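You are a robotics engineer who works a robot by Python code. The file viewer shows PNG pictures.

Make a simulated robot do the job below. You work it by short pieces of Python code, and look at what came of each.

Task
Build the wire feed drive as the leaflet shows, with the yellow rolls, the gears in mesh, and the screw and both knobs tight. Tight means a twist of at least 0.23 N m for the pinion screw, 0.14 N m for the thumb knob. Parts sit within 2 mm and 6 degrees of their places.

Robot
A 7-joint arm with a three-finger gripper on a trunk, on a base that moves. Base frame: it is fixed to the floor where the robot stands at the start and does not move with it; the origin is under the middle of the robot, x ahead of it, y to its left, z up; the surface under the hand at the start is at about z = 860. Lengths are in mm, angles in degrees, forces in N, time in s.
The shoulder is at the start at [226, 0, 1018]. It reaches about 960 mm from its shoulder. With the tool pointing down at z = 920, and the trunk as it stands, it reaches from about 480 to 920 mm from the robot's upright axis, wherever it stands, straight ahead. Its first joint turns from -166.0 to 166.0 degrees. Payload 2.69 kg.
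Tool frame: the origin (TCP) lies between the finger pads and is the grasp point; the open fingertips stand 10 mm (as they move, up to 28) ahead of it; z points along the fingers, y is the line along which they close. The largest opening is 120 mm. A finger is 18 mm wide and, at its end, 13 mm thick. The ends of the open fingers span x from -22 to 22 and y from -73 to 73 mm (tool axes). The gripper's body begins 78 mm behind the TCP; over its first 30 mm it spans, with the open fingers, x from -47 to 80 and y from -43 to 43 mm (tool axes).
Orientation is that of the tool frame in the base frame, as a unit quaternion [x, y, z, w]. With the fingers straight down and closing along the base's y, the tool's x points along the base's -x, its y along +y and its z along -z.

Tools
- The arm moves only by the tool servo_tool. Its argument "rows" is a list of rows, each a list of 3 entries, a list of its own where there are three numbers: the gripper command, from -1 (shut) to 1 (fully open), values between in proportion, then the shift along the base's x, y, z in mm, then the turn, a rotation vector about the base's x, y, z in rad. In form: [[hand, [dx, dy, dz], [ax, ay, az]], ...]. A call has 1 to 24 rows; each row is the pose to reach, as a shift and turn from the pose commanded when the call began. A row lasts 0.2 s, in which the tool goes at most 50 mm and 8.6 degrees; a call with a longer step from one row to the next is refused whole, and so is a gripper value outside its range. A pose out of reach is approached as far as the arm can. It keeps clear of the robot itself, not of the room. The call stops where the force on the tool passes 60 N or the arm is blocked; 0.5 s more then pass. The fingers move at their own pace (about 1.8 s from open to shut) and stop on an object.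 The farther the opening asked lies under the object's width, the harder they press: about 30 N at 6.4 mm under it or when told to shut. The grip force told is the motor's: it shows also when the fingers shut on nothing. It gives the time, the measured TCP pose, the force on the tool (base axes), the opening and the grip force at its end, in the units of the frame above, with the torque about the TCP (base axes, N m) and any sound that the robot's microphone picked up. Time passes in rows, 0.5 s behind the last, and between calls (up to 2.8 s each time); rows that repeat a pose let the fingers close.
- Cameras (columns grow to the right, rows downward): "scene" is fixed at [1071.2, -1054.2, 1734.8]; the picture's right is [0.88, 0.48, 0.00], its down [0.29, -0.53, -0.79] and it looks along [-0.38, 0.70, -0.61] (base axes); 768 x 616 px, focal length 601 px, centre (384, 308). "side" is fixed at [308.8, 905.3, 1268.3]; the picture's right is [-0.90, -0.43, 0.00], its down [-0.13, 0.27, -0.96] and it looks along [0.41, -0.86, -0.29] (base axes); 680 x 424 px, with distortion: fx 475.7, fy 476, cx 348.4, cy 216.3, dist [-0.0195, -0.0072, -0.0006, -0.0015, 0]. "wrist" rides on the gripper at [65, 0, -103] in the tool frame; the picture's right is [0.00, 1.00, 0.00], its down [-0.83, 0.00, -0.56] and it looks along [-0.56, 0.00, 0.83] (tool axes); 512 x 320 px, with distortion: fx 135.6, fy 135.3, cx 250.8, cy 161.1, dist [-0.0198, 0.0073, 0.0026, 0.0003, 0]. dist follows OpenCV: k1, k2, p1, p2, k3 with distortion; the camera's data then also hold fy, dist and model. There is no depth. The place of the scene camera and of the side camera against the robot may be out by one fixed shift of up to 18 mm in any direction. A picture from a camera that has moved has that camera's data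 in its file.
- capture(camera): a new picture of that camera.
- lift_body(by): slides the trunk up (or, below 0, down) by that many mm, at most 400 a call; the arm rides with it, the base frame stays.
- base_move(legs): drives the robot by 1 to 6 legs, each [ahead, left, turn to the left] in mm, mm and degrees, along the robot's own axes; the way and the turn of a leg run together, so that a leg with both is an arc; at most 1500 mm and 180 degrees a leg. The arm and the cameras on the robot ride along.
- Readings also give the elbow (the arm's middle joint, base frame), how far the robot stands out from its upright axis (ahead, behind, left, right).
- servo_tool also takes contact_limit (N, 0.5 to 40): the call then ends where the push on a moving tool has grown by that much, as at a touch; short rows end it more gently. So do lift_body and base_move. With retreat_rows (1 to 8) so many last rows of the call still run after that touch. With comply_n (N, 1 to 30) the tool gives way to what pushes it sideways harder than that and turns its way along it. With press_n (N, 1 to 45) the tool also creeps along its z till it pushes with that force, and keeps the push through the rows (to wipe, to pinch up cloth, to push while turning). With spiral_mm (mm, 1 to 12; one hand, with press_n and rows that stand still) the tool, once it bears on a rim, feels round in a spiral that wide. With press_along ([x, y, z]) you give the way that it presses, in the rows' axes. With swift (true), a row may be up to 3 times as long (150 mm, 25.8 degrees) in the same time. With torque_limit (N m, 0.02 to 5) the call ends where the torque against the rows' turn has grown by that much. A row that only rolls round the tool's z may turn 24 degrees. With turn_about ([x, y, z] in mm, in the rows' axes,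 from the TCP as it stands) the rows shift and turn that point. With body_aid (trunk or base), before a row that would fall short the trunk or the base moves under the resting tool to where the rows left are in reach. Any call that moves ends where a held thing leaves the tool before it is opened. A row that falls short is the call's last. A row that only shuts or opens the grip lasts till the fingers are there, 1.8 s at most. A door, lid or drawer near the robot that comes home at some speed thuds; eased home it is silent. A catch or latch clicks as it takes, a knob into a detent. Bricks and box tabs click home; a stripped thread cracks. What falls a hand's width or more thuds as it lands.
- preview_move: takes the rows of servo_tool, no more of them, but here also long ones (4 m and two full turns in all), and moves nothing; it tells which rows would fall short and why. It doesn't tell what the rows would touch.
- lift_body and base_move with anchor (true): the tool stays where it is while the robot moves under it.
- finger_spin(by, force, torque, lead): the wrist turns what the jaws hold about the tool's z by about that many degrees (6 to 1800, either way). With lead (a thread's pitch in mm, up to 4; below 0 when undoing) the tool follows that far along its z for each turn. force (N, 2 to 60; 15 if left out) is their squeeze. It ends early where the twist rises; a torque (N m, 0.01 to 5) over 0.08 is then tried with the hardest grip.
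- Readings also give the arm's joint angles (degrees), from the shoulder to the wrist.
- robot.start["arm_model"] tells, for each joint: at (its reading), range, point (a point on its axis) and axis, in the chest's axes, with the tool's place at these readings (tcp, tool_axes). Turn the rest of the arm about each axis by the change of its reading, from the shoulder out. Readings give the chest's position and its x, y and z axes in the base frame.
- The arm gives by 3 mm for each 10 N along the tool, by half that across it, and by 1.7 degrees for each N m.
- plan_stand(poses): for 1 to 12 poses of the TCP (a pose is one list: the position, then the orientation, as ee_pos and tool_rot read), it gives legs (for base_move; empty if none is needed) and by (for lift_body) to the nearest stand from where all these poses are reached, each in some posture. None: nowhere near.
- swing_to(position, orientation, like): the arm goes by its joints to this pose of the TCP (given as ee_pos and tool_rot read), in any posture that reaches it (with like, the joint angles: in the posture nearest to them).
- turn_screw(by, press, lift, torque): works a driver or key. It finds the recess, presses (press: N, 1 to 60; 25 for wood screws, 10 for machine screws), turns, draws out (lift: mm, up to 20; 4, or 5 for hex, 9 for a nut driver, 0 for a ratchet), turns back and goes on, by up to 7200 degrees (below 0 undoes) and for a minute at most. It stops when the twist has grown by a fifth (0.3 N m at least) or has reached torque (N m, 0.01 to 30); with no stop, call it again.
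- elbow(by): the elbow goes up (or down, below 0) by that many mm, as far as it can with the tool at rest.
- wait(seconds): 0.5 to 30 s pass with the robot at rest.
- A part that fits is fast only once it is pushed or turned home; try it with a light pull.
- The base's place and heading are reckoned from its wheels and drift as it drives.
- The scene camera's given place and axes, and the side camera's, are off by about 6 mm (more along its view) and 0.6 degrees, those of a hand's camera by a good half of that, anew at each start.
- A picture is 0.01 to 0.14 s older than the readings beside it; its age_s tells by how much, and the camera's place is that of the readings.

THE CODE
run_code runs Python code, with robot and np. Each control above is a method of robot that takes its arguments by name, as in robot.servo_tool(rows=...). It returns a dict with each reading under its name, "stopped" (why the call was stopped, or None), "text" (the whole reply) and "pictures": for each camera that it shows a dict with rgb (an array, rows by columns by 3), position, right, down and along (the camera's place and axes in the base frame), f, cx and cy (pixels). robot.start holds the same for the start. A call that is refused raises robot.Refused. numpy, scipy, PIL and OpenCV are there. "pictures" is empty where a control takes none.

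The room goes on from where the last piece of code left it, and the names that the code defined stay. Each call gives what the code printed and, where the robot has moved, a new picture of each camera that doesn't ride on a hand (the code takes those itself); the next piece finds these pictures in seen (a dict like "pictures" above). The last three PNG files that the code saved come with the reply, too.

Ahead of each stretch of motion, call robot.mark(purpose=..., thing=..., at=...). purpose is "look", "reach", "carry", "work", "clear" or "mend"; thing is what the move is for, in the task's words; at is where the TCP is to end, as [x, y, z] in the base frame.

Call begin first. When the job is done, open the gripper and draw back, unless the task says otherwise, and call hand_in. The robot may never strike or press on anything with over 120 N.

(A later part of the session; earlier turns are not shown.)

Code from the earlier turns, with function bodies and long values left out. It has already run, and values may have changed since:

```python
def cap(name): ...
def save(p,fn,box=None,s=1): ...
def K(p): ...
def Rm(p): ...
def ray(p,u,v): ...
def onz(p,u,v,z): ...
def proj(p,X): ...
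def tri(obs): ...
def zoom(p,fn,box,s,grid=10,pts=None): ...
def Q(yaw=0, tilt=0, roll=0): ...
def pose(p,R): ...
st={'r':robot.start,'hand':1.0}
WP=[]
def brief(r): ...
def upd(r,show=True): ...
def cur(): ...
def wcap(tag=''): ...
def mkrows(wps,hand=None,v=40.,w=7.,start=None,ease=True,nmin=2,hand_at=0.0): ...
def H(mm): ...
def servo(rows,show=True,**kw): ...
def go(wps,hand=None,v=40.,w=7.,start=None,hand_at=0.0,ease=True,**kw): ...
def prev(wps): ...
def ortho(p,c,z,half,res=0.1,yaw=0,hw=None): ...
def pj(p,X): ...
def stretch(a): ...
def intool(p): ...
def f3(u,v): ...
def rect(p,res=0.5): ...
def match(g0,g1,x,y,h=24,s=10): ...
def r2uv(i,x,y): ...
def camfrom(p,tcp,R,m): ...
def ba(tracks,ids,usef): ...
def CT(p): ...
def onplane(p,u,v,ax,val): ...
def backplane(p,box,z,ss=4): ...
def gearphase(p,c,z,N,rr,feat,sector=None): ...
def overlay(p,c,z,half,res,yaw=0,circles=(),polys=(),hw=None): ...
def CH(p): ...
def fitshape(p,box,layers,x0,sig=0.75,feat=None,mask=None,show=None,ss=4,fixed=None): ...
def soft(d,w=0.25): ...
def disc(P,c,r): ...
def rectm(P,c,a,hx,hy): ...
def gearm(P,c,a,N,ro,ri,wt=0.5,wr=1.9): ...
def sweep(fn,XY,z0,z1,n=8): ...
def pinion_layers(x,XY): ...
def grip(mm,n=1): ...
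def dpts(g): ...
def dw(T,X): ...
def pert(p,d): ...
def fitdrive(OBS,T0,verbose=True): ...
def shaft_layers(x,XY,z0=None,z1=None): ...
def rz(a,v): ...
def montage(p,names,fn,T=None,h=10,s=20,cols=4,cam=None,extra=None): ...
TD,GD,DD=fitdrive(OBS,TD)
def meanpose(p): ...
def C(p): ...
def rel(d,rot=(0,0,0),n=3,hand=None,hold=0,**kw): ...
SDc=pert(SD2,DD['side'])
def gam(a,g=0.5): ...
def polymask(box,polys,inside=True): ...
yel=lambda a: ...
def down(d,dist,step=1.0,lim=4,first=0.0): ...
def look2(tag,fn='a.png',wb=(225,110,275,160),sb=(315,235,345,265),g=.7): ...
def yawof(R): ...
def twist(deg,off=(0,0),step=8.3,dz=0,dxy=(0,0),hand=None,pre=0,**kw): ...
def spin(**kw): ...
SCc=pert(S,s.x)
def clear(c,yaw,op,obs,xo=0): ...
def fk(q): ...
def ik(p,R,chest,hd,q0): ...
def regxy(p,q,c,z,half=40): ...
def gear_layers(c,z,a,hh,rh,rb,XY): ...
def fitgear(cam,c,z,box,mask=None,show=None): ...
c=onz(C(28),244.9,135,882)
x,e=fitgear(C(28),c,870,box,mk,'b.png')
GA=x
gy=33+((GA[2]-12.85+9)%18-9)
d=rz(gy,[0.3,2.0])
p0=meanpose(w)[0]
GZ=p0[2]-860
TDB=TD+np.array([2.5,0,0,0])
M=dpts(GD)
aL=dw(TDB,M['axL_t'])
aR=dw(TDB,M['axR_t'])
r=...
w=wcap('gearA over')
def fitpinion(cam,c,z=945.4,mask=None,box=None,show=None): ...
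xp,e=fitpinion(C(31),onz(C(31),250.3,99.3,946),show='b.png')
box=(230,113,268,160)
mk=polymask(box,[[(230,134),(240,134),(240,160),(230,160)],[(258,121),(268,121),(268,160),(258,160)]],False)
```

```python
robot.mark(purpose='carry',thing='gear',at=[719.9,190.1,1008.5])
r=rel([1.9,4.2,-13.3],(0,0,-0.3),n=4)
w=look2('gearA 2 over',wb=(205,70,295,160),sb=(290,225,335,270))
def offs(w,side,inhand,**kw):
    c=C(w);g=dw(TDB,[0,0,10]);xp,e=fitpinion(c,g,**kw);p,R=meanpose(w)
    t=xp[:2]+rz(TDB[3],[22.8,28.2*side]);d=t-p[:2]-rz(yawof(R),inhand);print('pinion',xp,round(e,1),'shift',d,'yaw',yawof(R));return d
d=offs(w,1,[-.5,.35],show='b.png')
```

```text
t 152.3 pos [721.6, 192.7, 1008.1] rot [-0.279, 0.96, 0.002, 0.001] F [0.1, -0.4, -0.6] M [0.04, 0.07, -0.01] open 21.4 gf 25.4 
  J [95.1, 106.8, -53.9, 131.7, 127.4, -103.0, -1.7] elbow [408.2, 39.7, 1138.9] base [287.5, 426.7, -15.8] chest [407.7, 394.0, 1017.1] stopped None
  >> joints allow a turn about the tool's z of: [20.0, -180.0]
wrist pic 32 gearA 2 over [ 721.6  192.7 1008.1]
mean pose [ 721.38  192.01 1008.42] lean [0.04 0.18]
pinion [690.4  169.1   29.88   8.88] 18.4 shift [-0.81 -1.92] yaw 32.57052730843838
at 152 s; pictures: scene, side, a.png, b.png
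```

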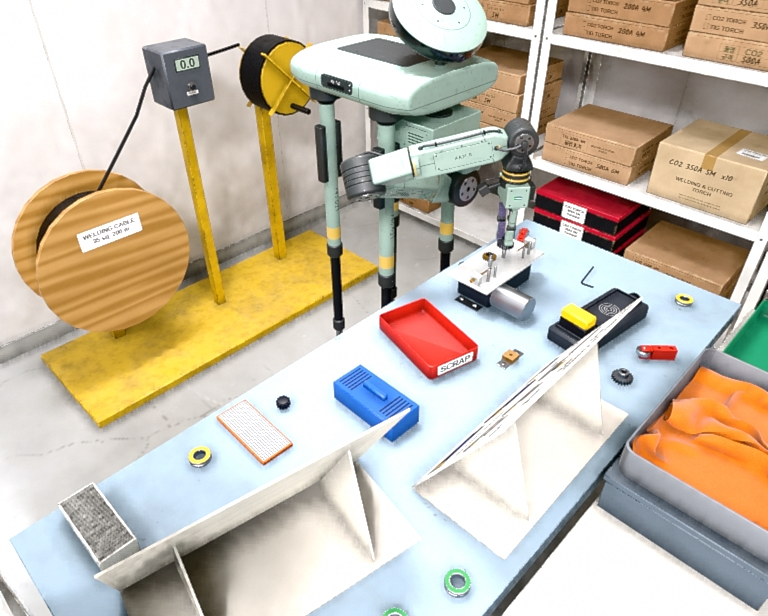

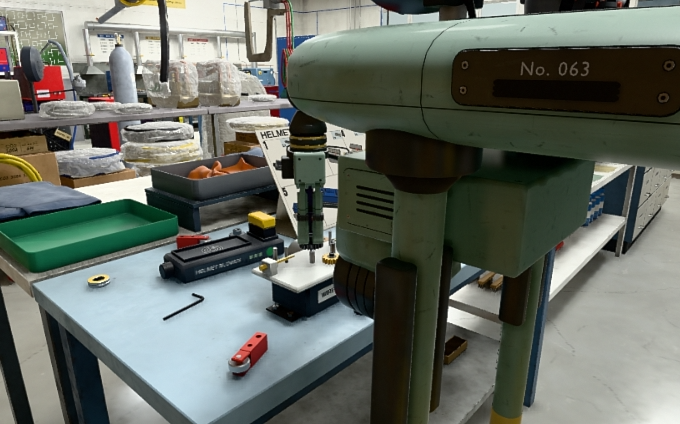

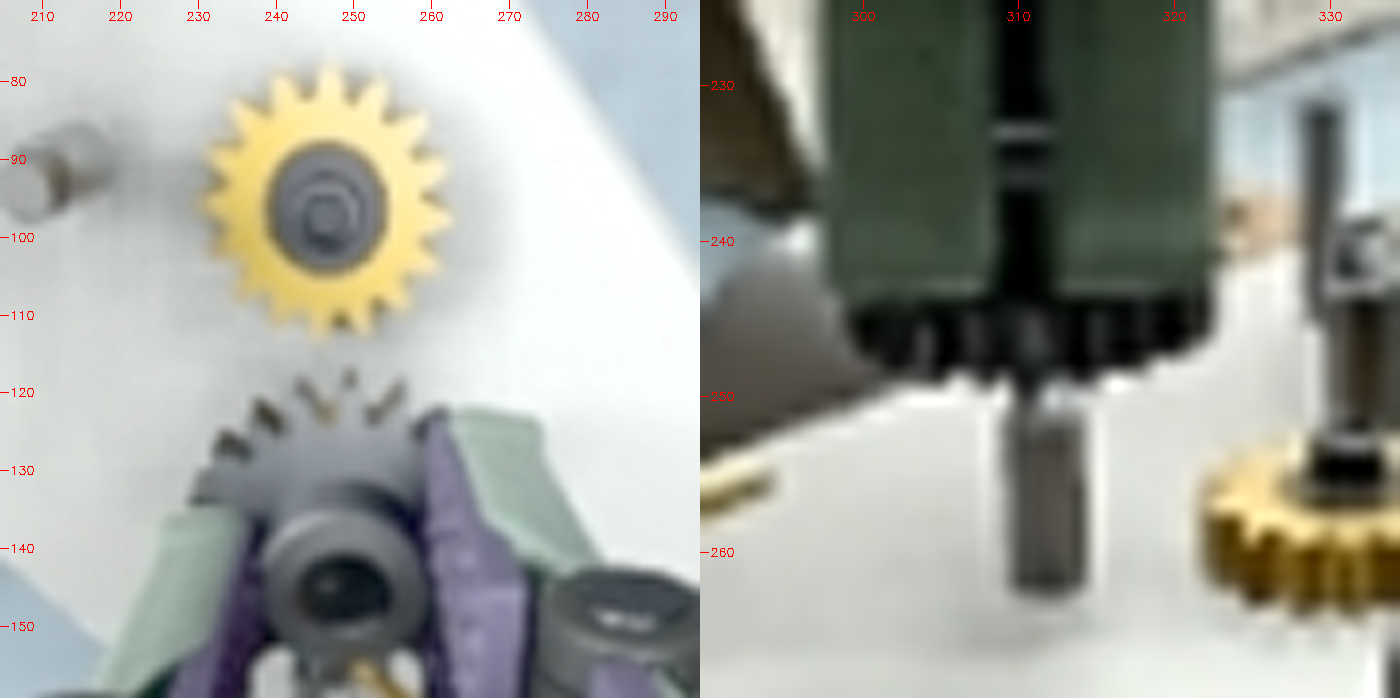

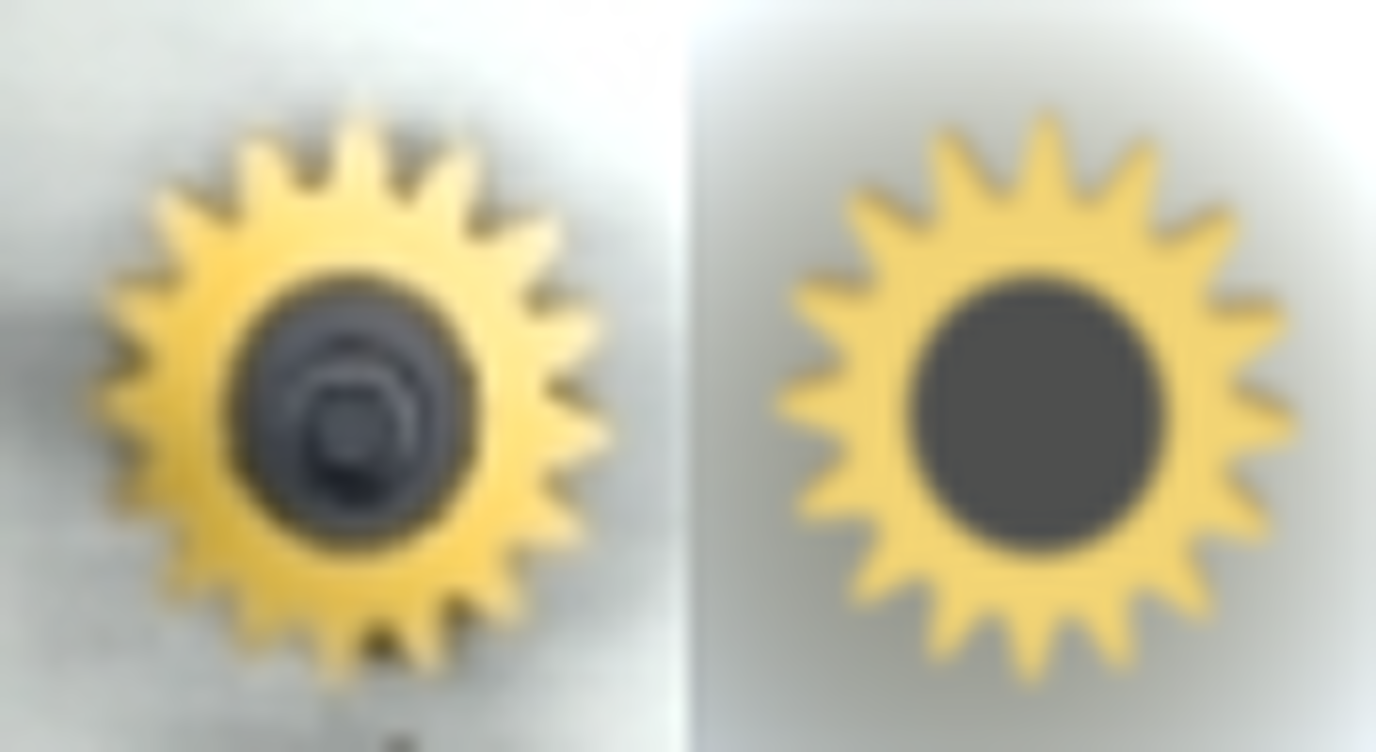

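```python
robot.mark(purpose='carry',thing='gear',at=[720.5,190.2,975])
r=down([-0.7,-1.6],36.5,step=1.6,lim=5,first=1.3)
w=look2('gearA on',wb=(205,70,295,160),sb=(290,225,335,270))
d=offs(w,1,[-.5,.35],mask=[[(200,115),(300,115),(300,160),(200,160)]])
```

```text
t 155.6 pos [721.3, 192.4, 989.5] rot [-0.279, 0.96, 0.001, 0.001] F [-0.8, -0.5, -1.4] M [-0.04, -0.03, 0.03] open 21.4 gf 24.5 
  J [95.3, 105.1, -56.2, 133.9, 125.0, -101.8, -1.3] elbow [406.4, 35.6, 1131.0] base [287.5, 426.7, -15.8] chest [408.6, 393.1, 1016.7] stopped stopped in row 14: the force on the tool changed by as much as was asked; the commanded pose now lies on the row's line, as far along as the tool got
  >> joints allow a turn about the tool's z of: [30.0, -180.0] | stopped in row 14: the force on the tool changed by as much as was asked; the commanded pose now lies on the row's line, as far along as the tool got
wrist pic 33 gearA on [721.3 192.4 989.5]
mean pose [721.   191.95 988.86] lean [0.05 0.14]
pinion [690.33 170.36  30.37   8.96] 17.4 shift [-0.5 -0.6] yaw 32.52931883317327
at 156 s; pictures: scene, side, a.png
```

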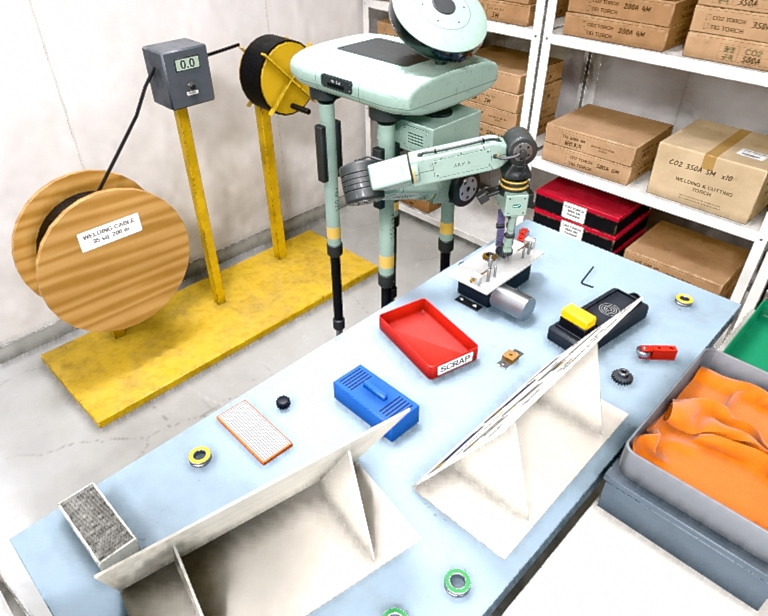

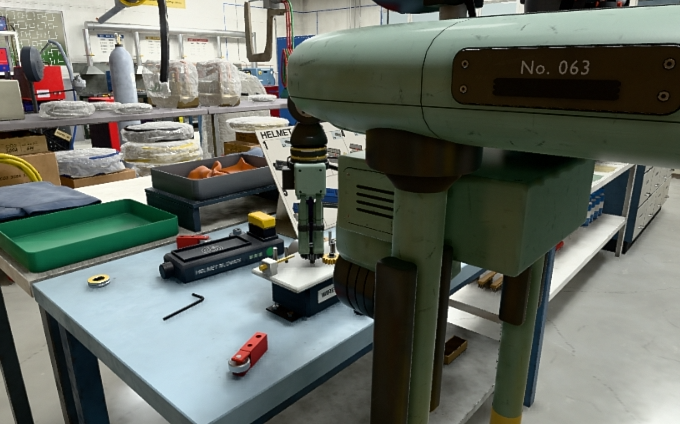

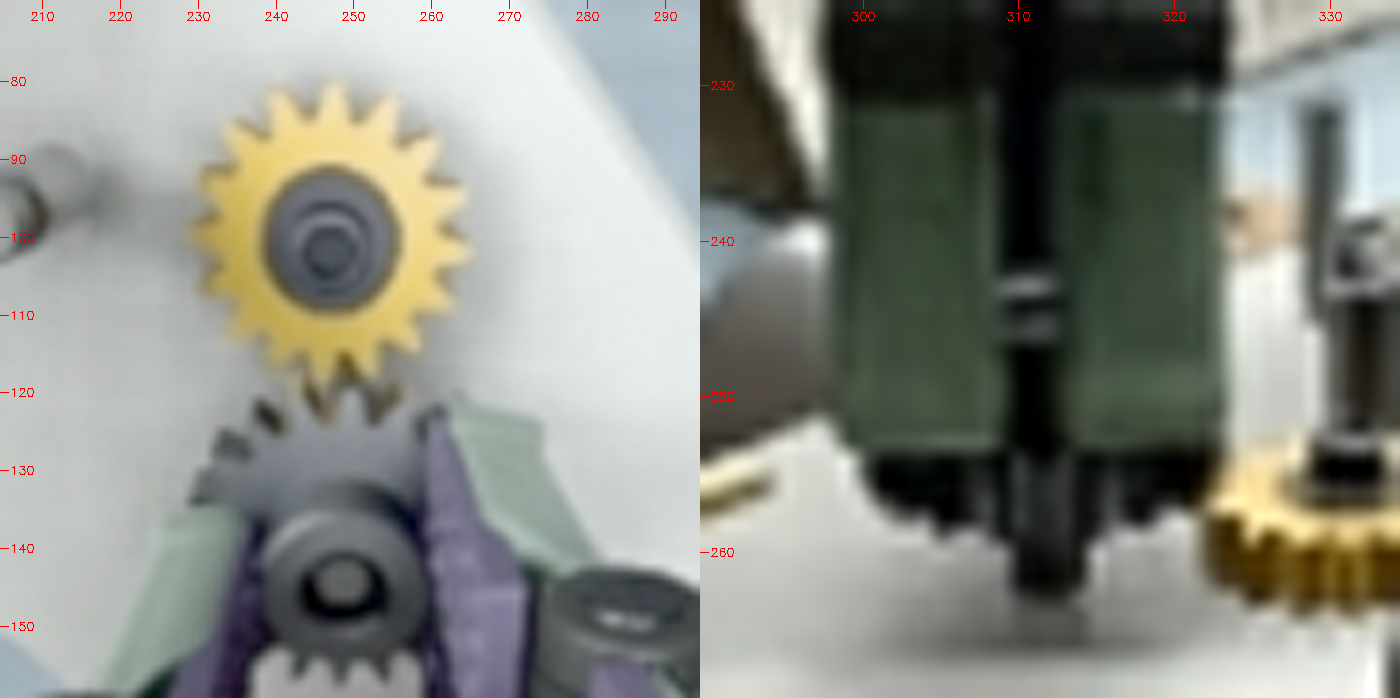

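```python
robot.mark(purpose='work',thing='gear',at=[720.5,191,975])
r=down([-0.3,-0.4],18,step=1.2,lim=8)
w=look2('gearA on2',wb=(205,70,295,160),sb=(290,225,335,270))
```

```text
t 159.2 pos [721.2, 191.3, 975.2] rot [-0.279, 0.96, 0.001, 0.001] F [0.1, 0.1, 0.9] M [-0.03, -0.01, 0.02] open 21.4 gf 24.5 
  J [95.3, 103.8, -57.7, 135.4, 123.2, -101.0, -0.9] elbow [407.1, 34.0, 1120.5] base [287.5, 426.7, -15.8] chest [408.6, 393.2, 1016.7] stopped stopped in row 15: the force on the tool changed by as much as was asked; the commanded pose now lies on the row's line, as far along as the tool got
  >> joints allow a turn about the tool's z of: [30.0, -180.0] | stopped in row 15: the force on the tool changed by as much as was asked; the commanded pose now lies on the row's line, as far along as the tool got
wrist pic 34 gearA on2 [721.2 191.3 975.2]
mean pose [720.99 191.02 974.59] lean [0.11 0.14]
at 159 s; pictures: scene, side, a.png
```

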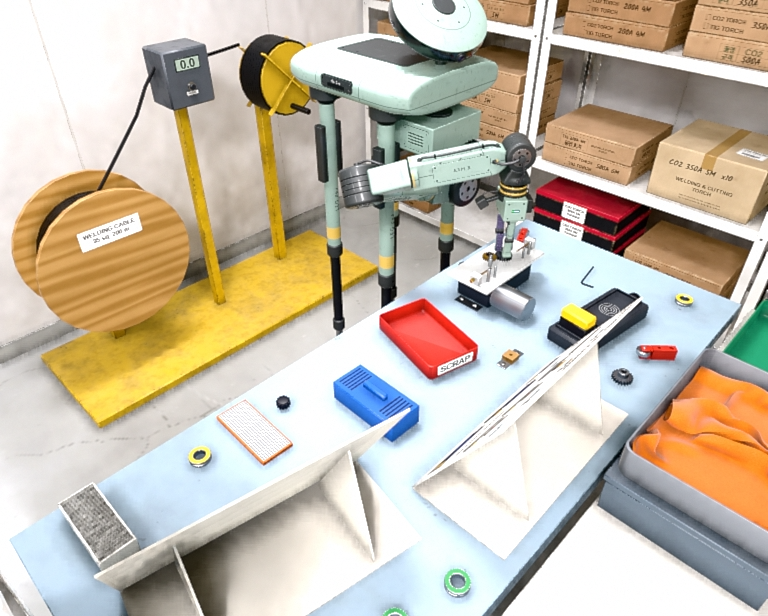

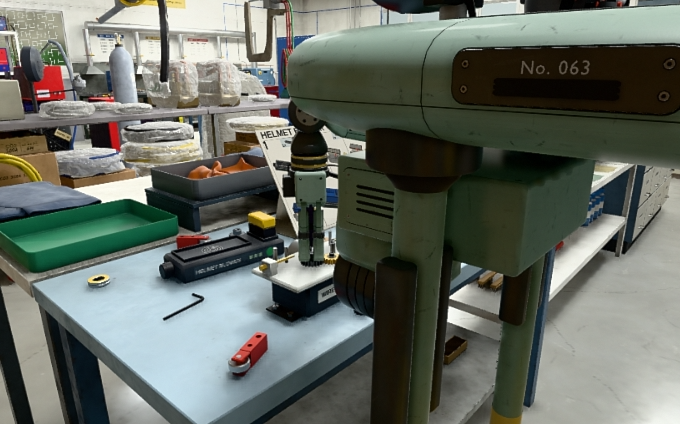

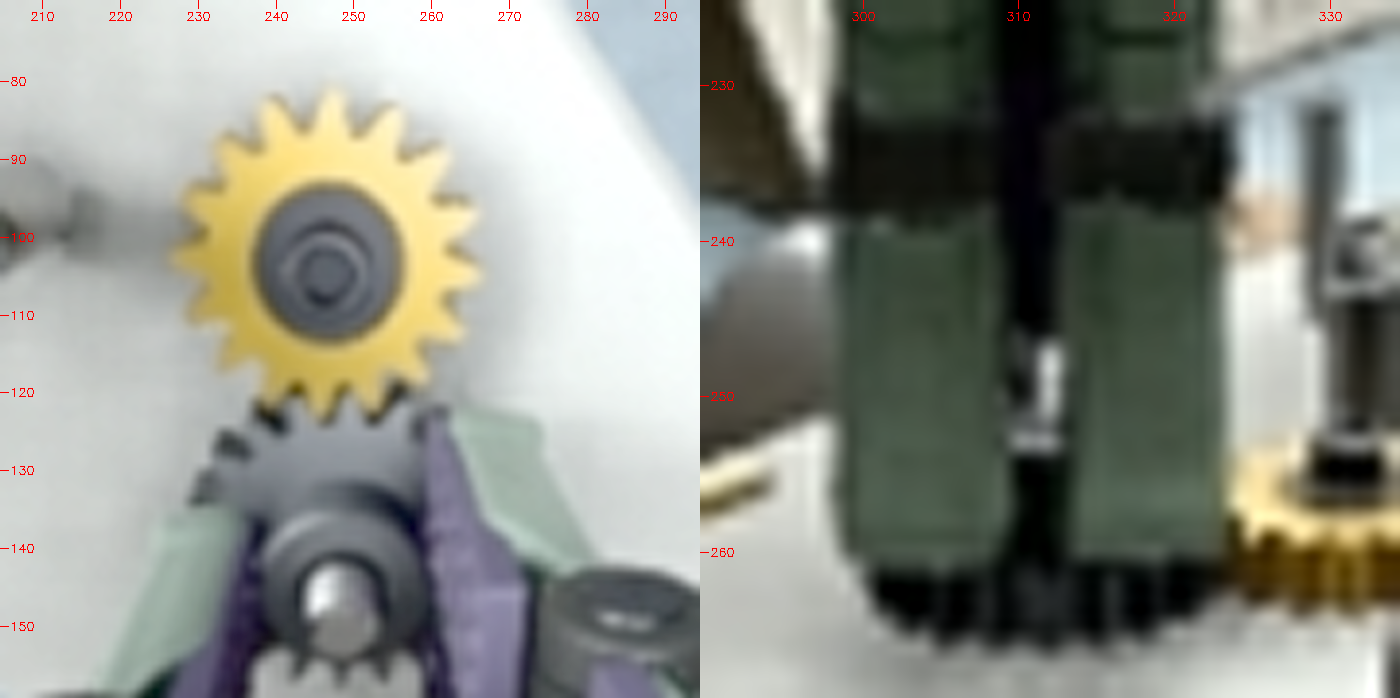

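```python
print('battery',tri([(SCc,578,314),(SDc,262,215.5)]))
robot.mark(purpose='clear',thing='gear',at=[721,191,1012])
r=grip(30)
p0,R0=cur()
r=go([([p0[0],p0[1],1010],Q(32.5))],v=22,start=cur(),ease=False)
w=wcap('gearA done');zoom(w,'b.png',(190,70,310,170),9)
robot.mark(purpose='reach',thing='gear',at=[1067,-30,935])
r=go([([790,175,1025],Q(25)),([1020,50,1012],Q(0)),([1064,-20,975],Q(-9)),([1067,-30,935],Q(-10))],hand=H(35),v=40)
w=wcap('gearB pre');save(w,'a.png',s=3)
```

```text
battery (array([943.34,  25.28, 950.06]), [array([-0.2,  0. ]), array([-0.1, -0. ])])
t 159.8 pos [720.3, 192.1, 974.2] rot [-0.279, 0.96, 0.001, 0.001] F [0.3, -0.7, 0.3] M [-0.01, -0.02, -0.02] open 29.8 gf 0.1 
  J [95.4, 103.8, -57.6, 135.6, 123.3, -101.0, -0.8] elbow [407.1, 34.0, 1120.5] base [287.5, 426.7, -15.8] chest [408.6, 393.2, 1016.7] stopped None
  >> mean force: [0.38, -0.43, 0.36] | joints allow a turn about the tool's z of: [30.0, -180.0]
t 160.6 pos [720.2, 191.8, 1010.6] rot [-0.279, 0.96, 0.001, 0.002] F [0.1, 0.1, 0.1] M [0.0, 0.0, -0.01] open 29.8 gf 0.0 
  J [94.6, 105.8, -53.3, 131.7, 127.2, -104.1, -1.1] elbow [410.1, 38.2, 1134.8] base [287.5, 426.7, -15.8] chest [408.6, 393.2, 1016.7] stopped None
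  >> joints allow a turn about the tool's z of: [20.0, -170.0]
wrist pic 35 gearA done [ 720.2  191.8 1010.6]
t 163.8 pos [1069.2, -29.9, 934.5] rot [0.086, 0.996, 0.0, -0.001] F [-0.8, 0.2, -0.4] M [0.01, -0.02, -0.03] open 34.7 gf 0.0 
  J [37.8, 104.8, -95.0, 36.7, 102.8, -98.9, -6.8] elbow [737.2, 103.2, 1105.6] base [287.5, 426.7, -15.8] chest [408.0, 393.0, 1018.0] stopped None
  >> joints allow a turn about the tool's z of: [180.0, -160.0]
wrist pic 36 gearB pre [1069.2  -29.9  934.5]
at 164 s; pictures: scene, side, b.png, a.png
```

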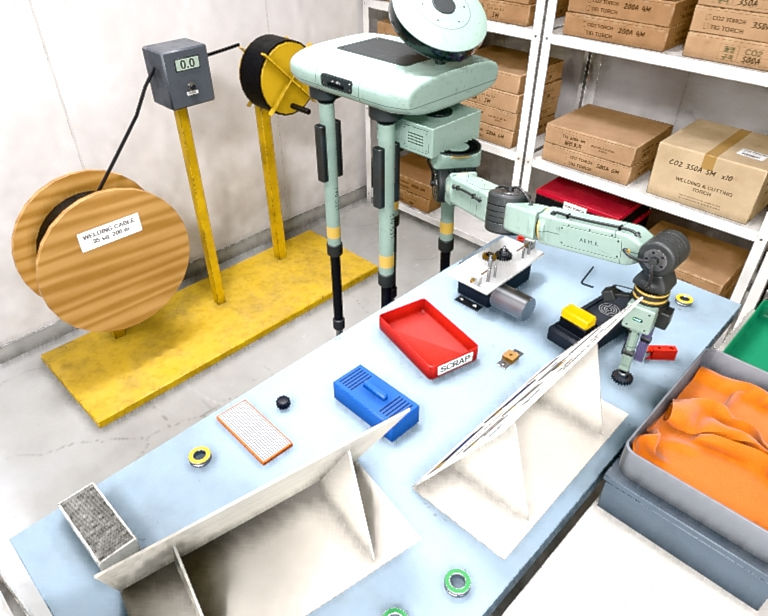

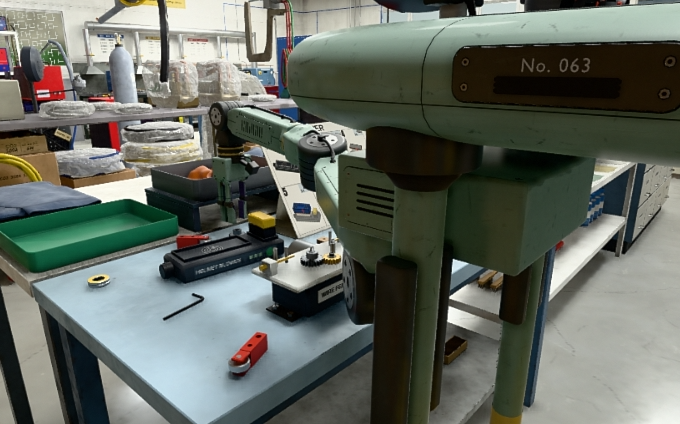

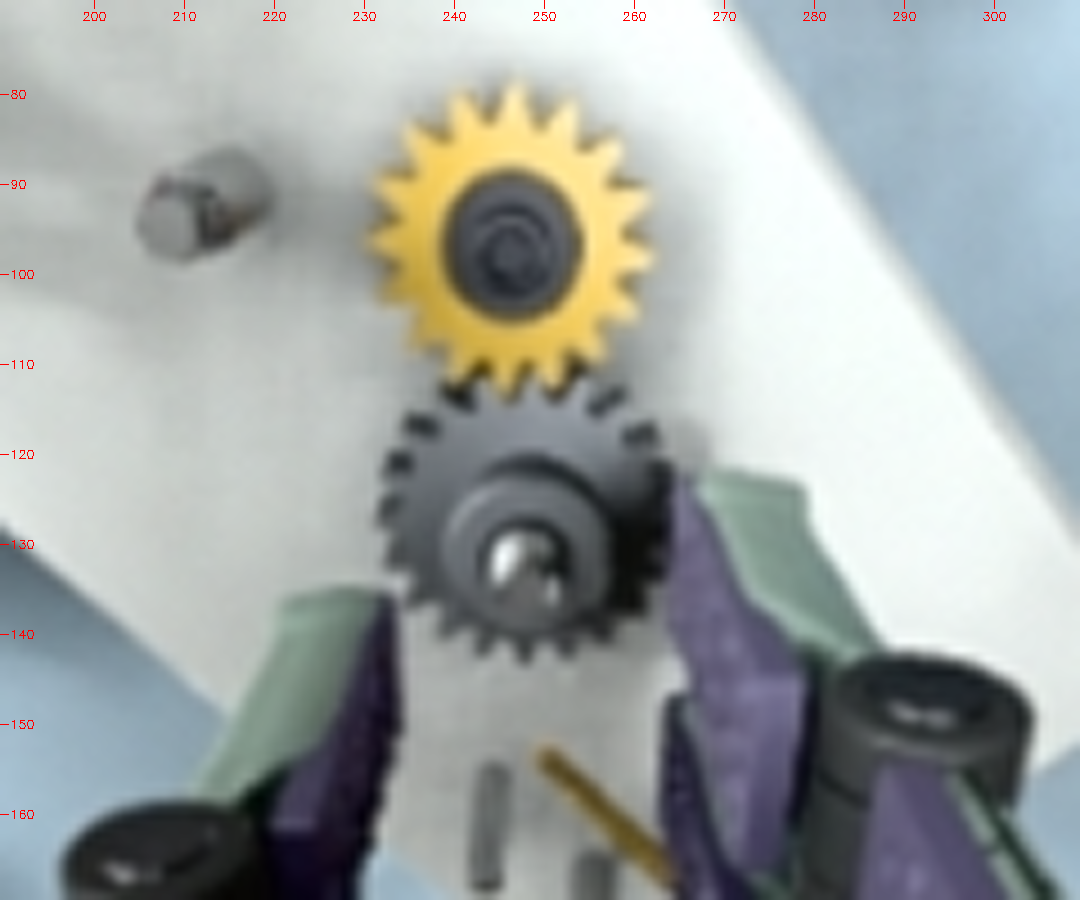

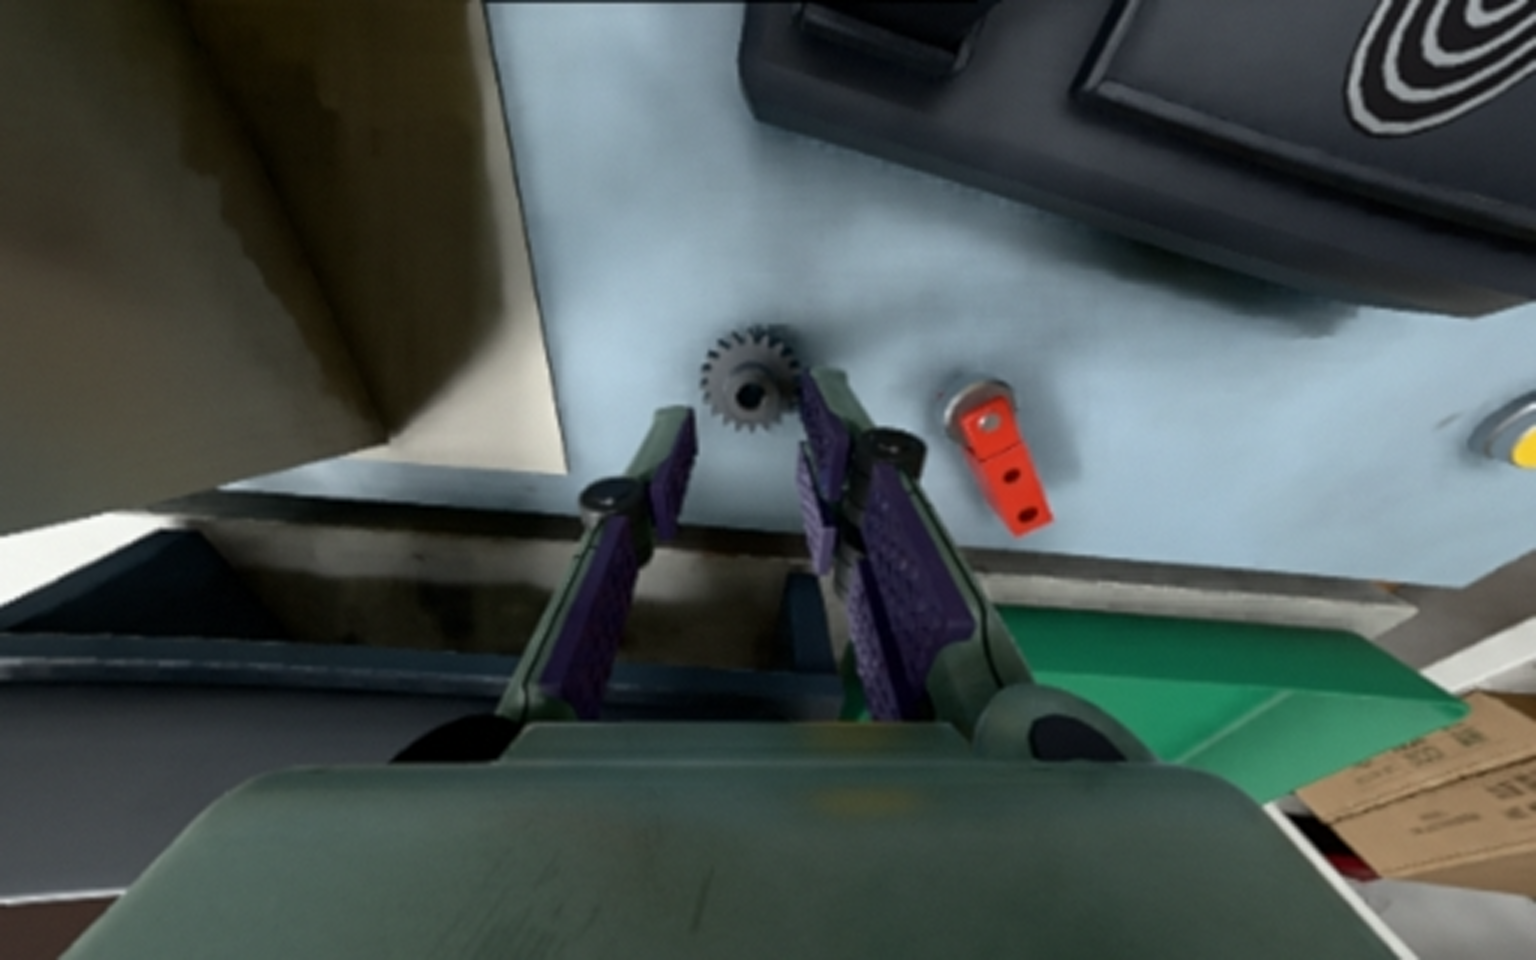

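```python
c=onz(C(36),249.7,131.5,882);box=(230,105,270,148);mk=polymask(box,[[(226,133),(232,133),(233,150),(226,150)],[(265,121),(270,121),(270,150),(265,150)]],False)
x,e=fitgear(C(36),c,870,box,mk,'b.png');print(c,x,e)
GB=x;ph=(9.0-113)%18;gy=-10+((GB[2]-ph+10+9)%18-9);print(ph,gy)
robot.mark(purpose='reach',thing='gear',at=[GB[0],GB[1],900])
r=go([([GB[0],GB[1],918],Q(gy)),([GB[0],GB[1],901],Q(gy))],v=12,start=meanpose(WP[36]))
w=wcap('gearB down');zoom(w,'a.png',(200,100,300,180),10);print(meanpose(w)[0])
```

```text
[1066.8   -28.73  882.  ] [1066.85  -28.21   10.41   11.59   10.36    5.76] 20.456682463488495
4.0 -11.592244077947267
t 165.3 pos [1065.8, -27.8, 900.9] rot [0.102, 0.995, -0.002, -0.001] F [-0.2, 1.0, -0.6] M [-0.03, -0.01, 0.02] open 34.7 gf 0.1 
  J [40.5, 102.3, -94.6, 42.4, 101.6, -96.0, -2.3] elbow [728.0, 91.9, 1093.2] base [287.5, 426.7, -15.8] chest [408.0, 393.1, 1018.0] stopped None
  >> joints allow a turn about the tool's z of: [180.0, -170.0]
wrist pic 37 gearB down [1065.8  -27.8  900.9]
[1065.77  -27.87  901.68]
at 165 s; pictures: scene, side, b.png, a.png
```

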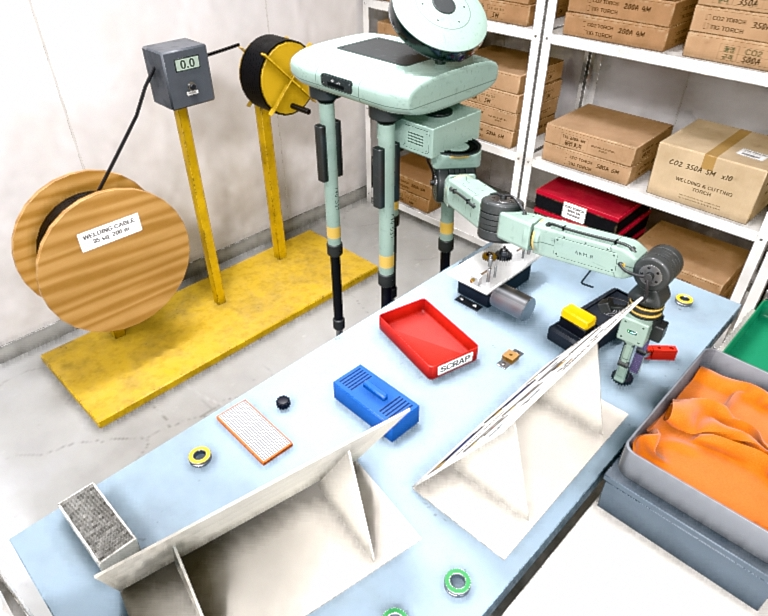

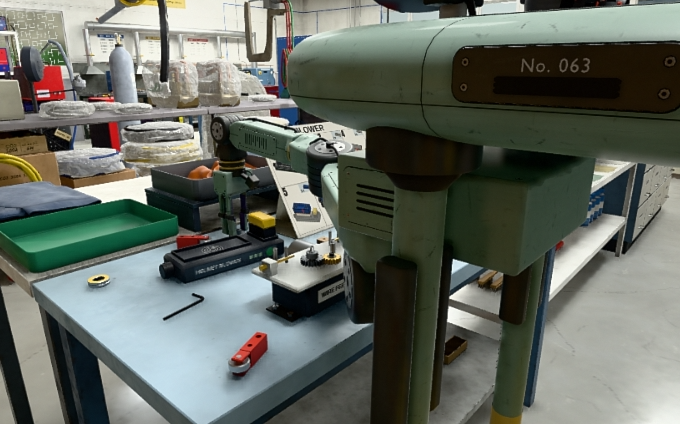

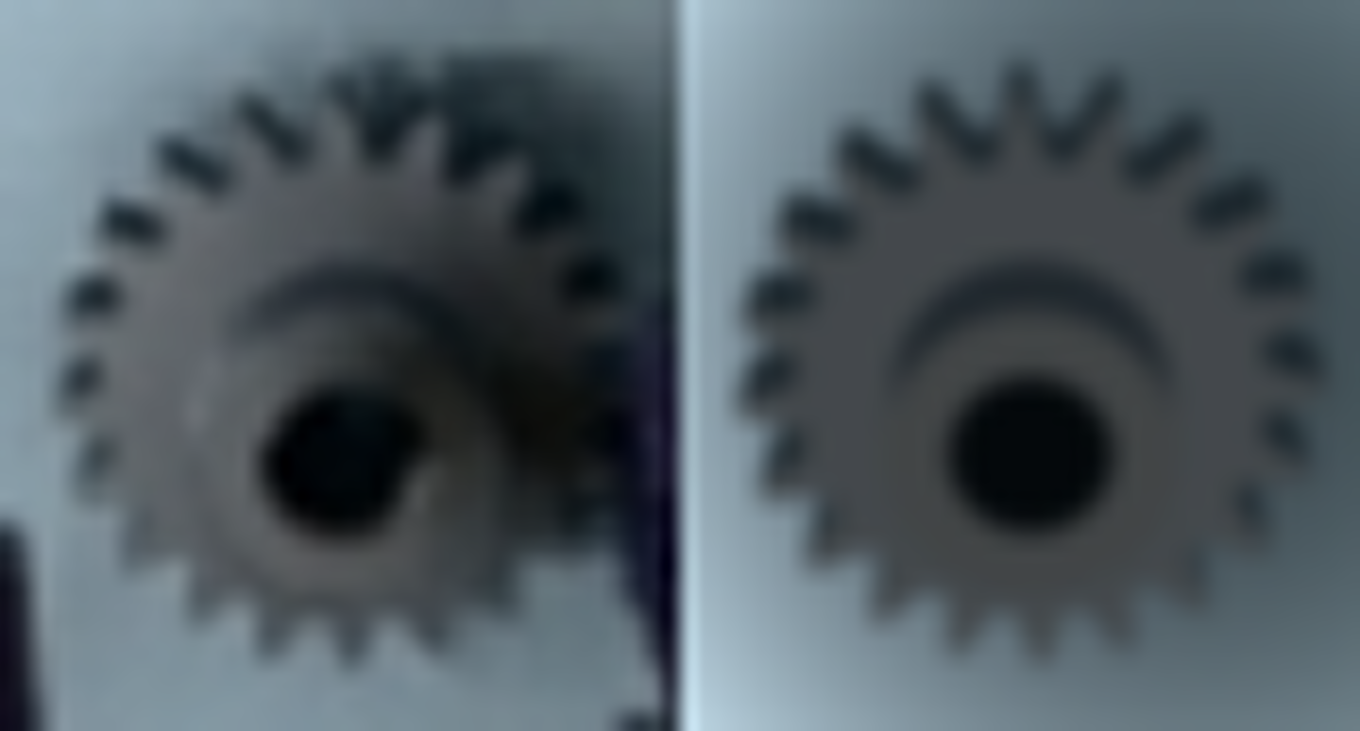

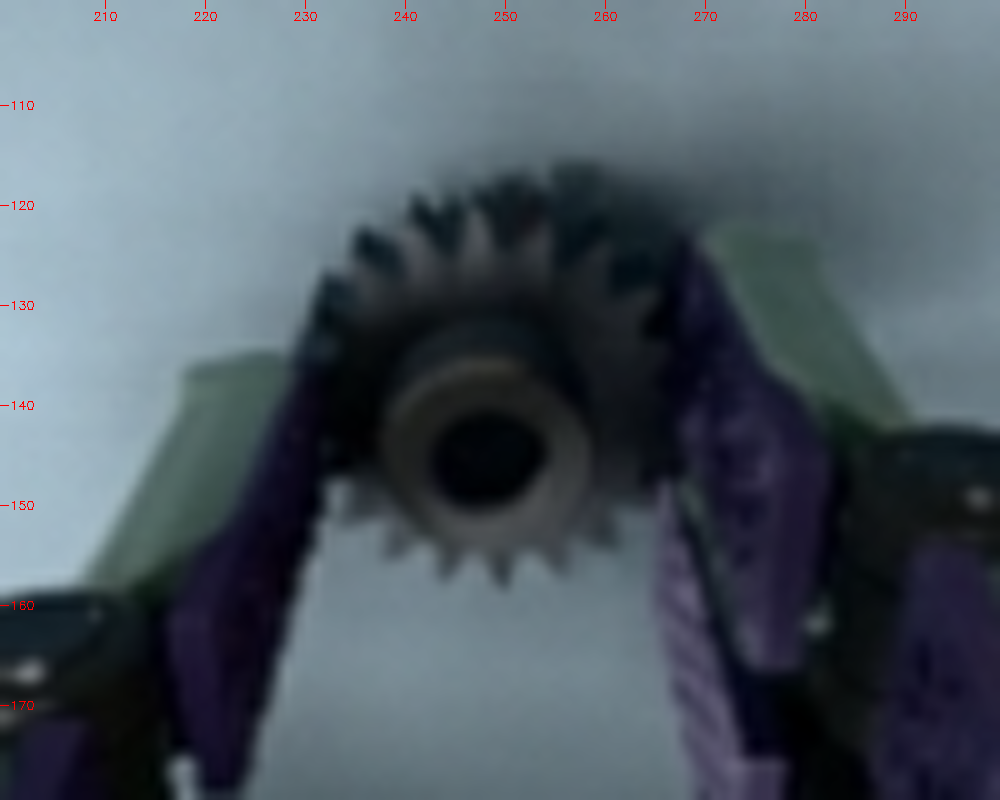

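```python
r=servo([[H(30),[0.3,-.3,-2],[0,0,0]],[H(12.5),[0.3,-.3,-2],[0,0,0]],[H(12.5),[0.3,-.3,-2],[0,0,0]]])
w=wcap('gearB held');print(meanpose(w)[0]);assert 18<r['opening']<24 and r['grasp_force']>20
p0=meanpose(w)[0];GZ=p0[2]-860
TDB[:2]=[690.2,169.6];aR=dw(TDB,M['axR_t'])
robot.mark(purpose='carry',thing='gear',at=[aR[0],aR[1],1020])
r=go([([p0[0]-1,p0[1]+4,950],Q(gy)),([1030,35,1015],Q(0)),([930,90,1035],Q(32)),([770,130,1036],Q(90)),([aR[0],aR[1],1020],Q(113))],v=42,w=8,start=meanpose(w))
w=wcap('gearB over');save(w,'a.png',s=3);print(meanpose(w)[0])
box=(230,113,268,160);mk=polymask(box,[[(230,134),(240,134),(240,160),(230,160)],[(258,121),(268,121),(268,160),(258,160)]],False)
for i in(-2,-1): print('gear in hand',fitgear(CH(WP[i]),[0,0],-(GZ-10),box,mk,'c.png'))
d=offs(w,-1,[-.3,.35],show='b.png')
```

```text
t 166.3 pos [1065.2, -29.3, 898.8] rot [0.102, 0.995, -0.001, -0.001] F [-0.9, -0.1, 0.1] M [0.03, 0.01, 0.02] open 21.4 gf 25.6 
  J [40.6, 102.1, -94.6, 42.4, 101.4, -95.9, -2.4] elbow [728.9, 92.0, 1090.9] base [287.5, 426.7, -15.8] chest [408.0, 393.1, 1018.0] stopped None
  >> mean force: [0.32, 0.01, -0.22] | joints allow a turn about the tool's z of: [180.0, -170.0]
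wrist pic 38 gearB held [1065.2  -29.3  898.8]
[1065.57  -29.6   898.72]
t 170.8 pos [704.4, 136.1, 1020.7] rot [0.834, -0.552, -0.001, -0.001] F [0.0, -0.4, -2.0] M [0.01, -0.02, 0.01] open 21.4 gf 25.9 
  J [102.4, 107.6, -55.4, 126.4, 125.8, -104.6, -94.5] elbow [368.6, 54.8, 1144.1] base [287.5, 426.7, -15.8] chest [408.7, 393.0, 1017.1] stopped None
  >> joints allow a turn about the tool's z of: [10.0, -80.0]
wrist pic 39 gearB over [ 704.4  136.1 1020.7]
[ 704.33  136.7  1020.67]
gear in hand (array([ 0.38,  0.78,  4.06,  5.16, 13.4 ,  9.01]), np.float64(12.107270740255823))
gear in hand (array([ 0.48,  0.58,  3.82,  7.35, 10.08,  7.85]), np.float64(17.87066968929466))
pinion [693.2  167.01  36.63  10.96] 46.0 shift [ 3.44 -2.57] yaw 113.10864122717061
at 171 s; pictures: scene, side, a.png, c.png, b.png
```

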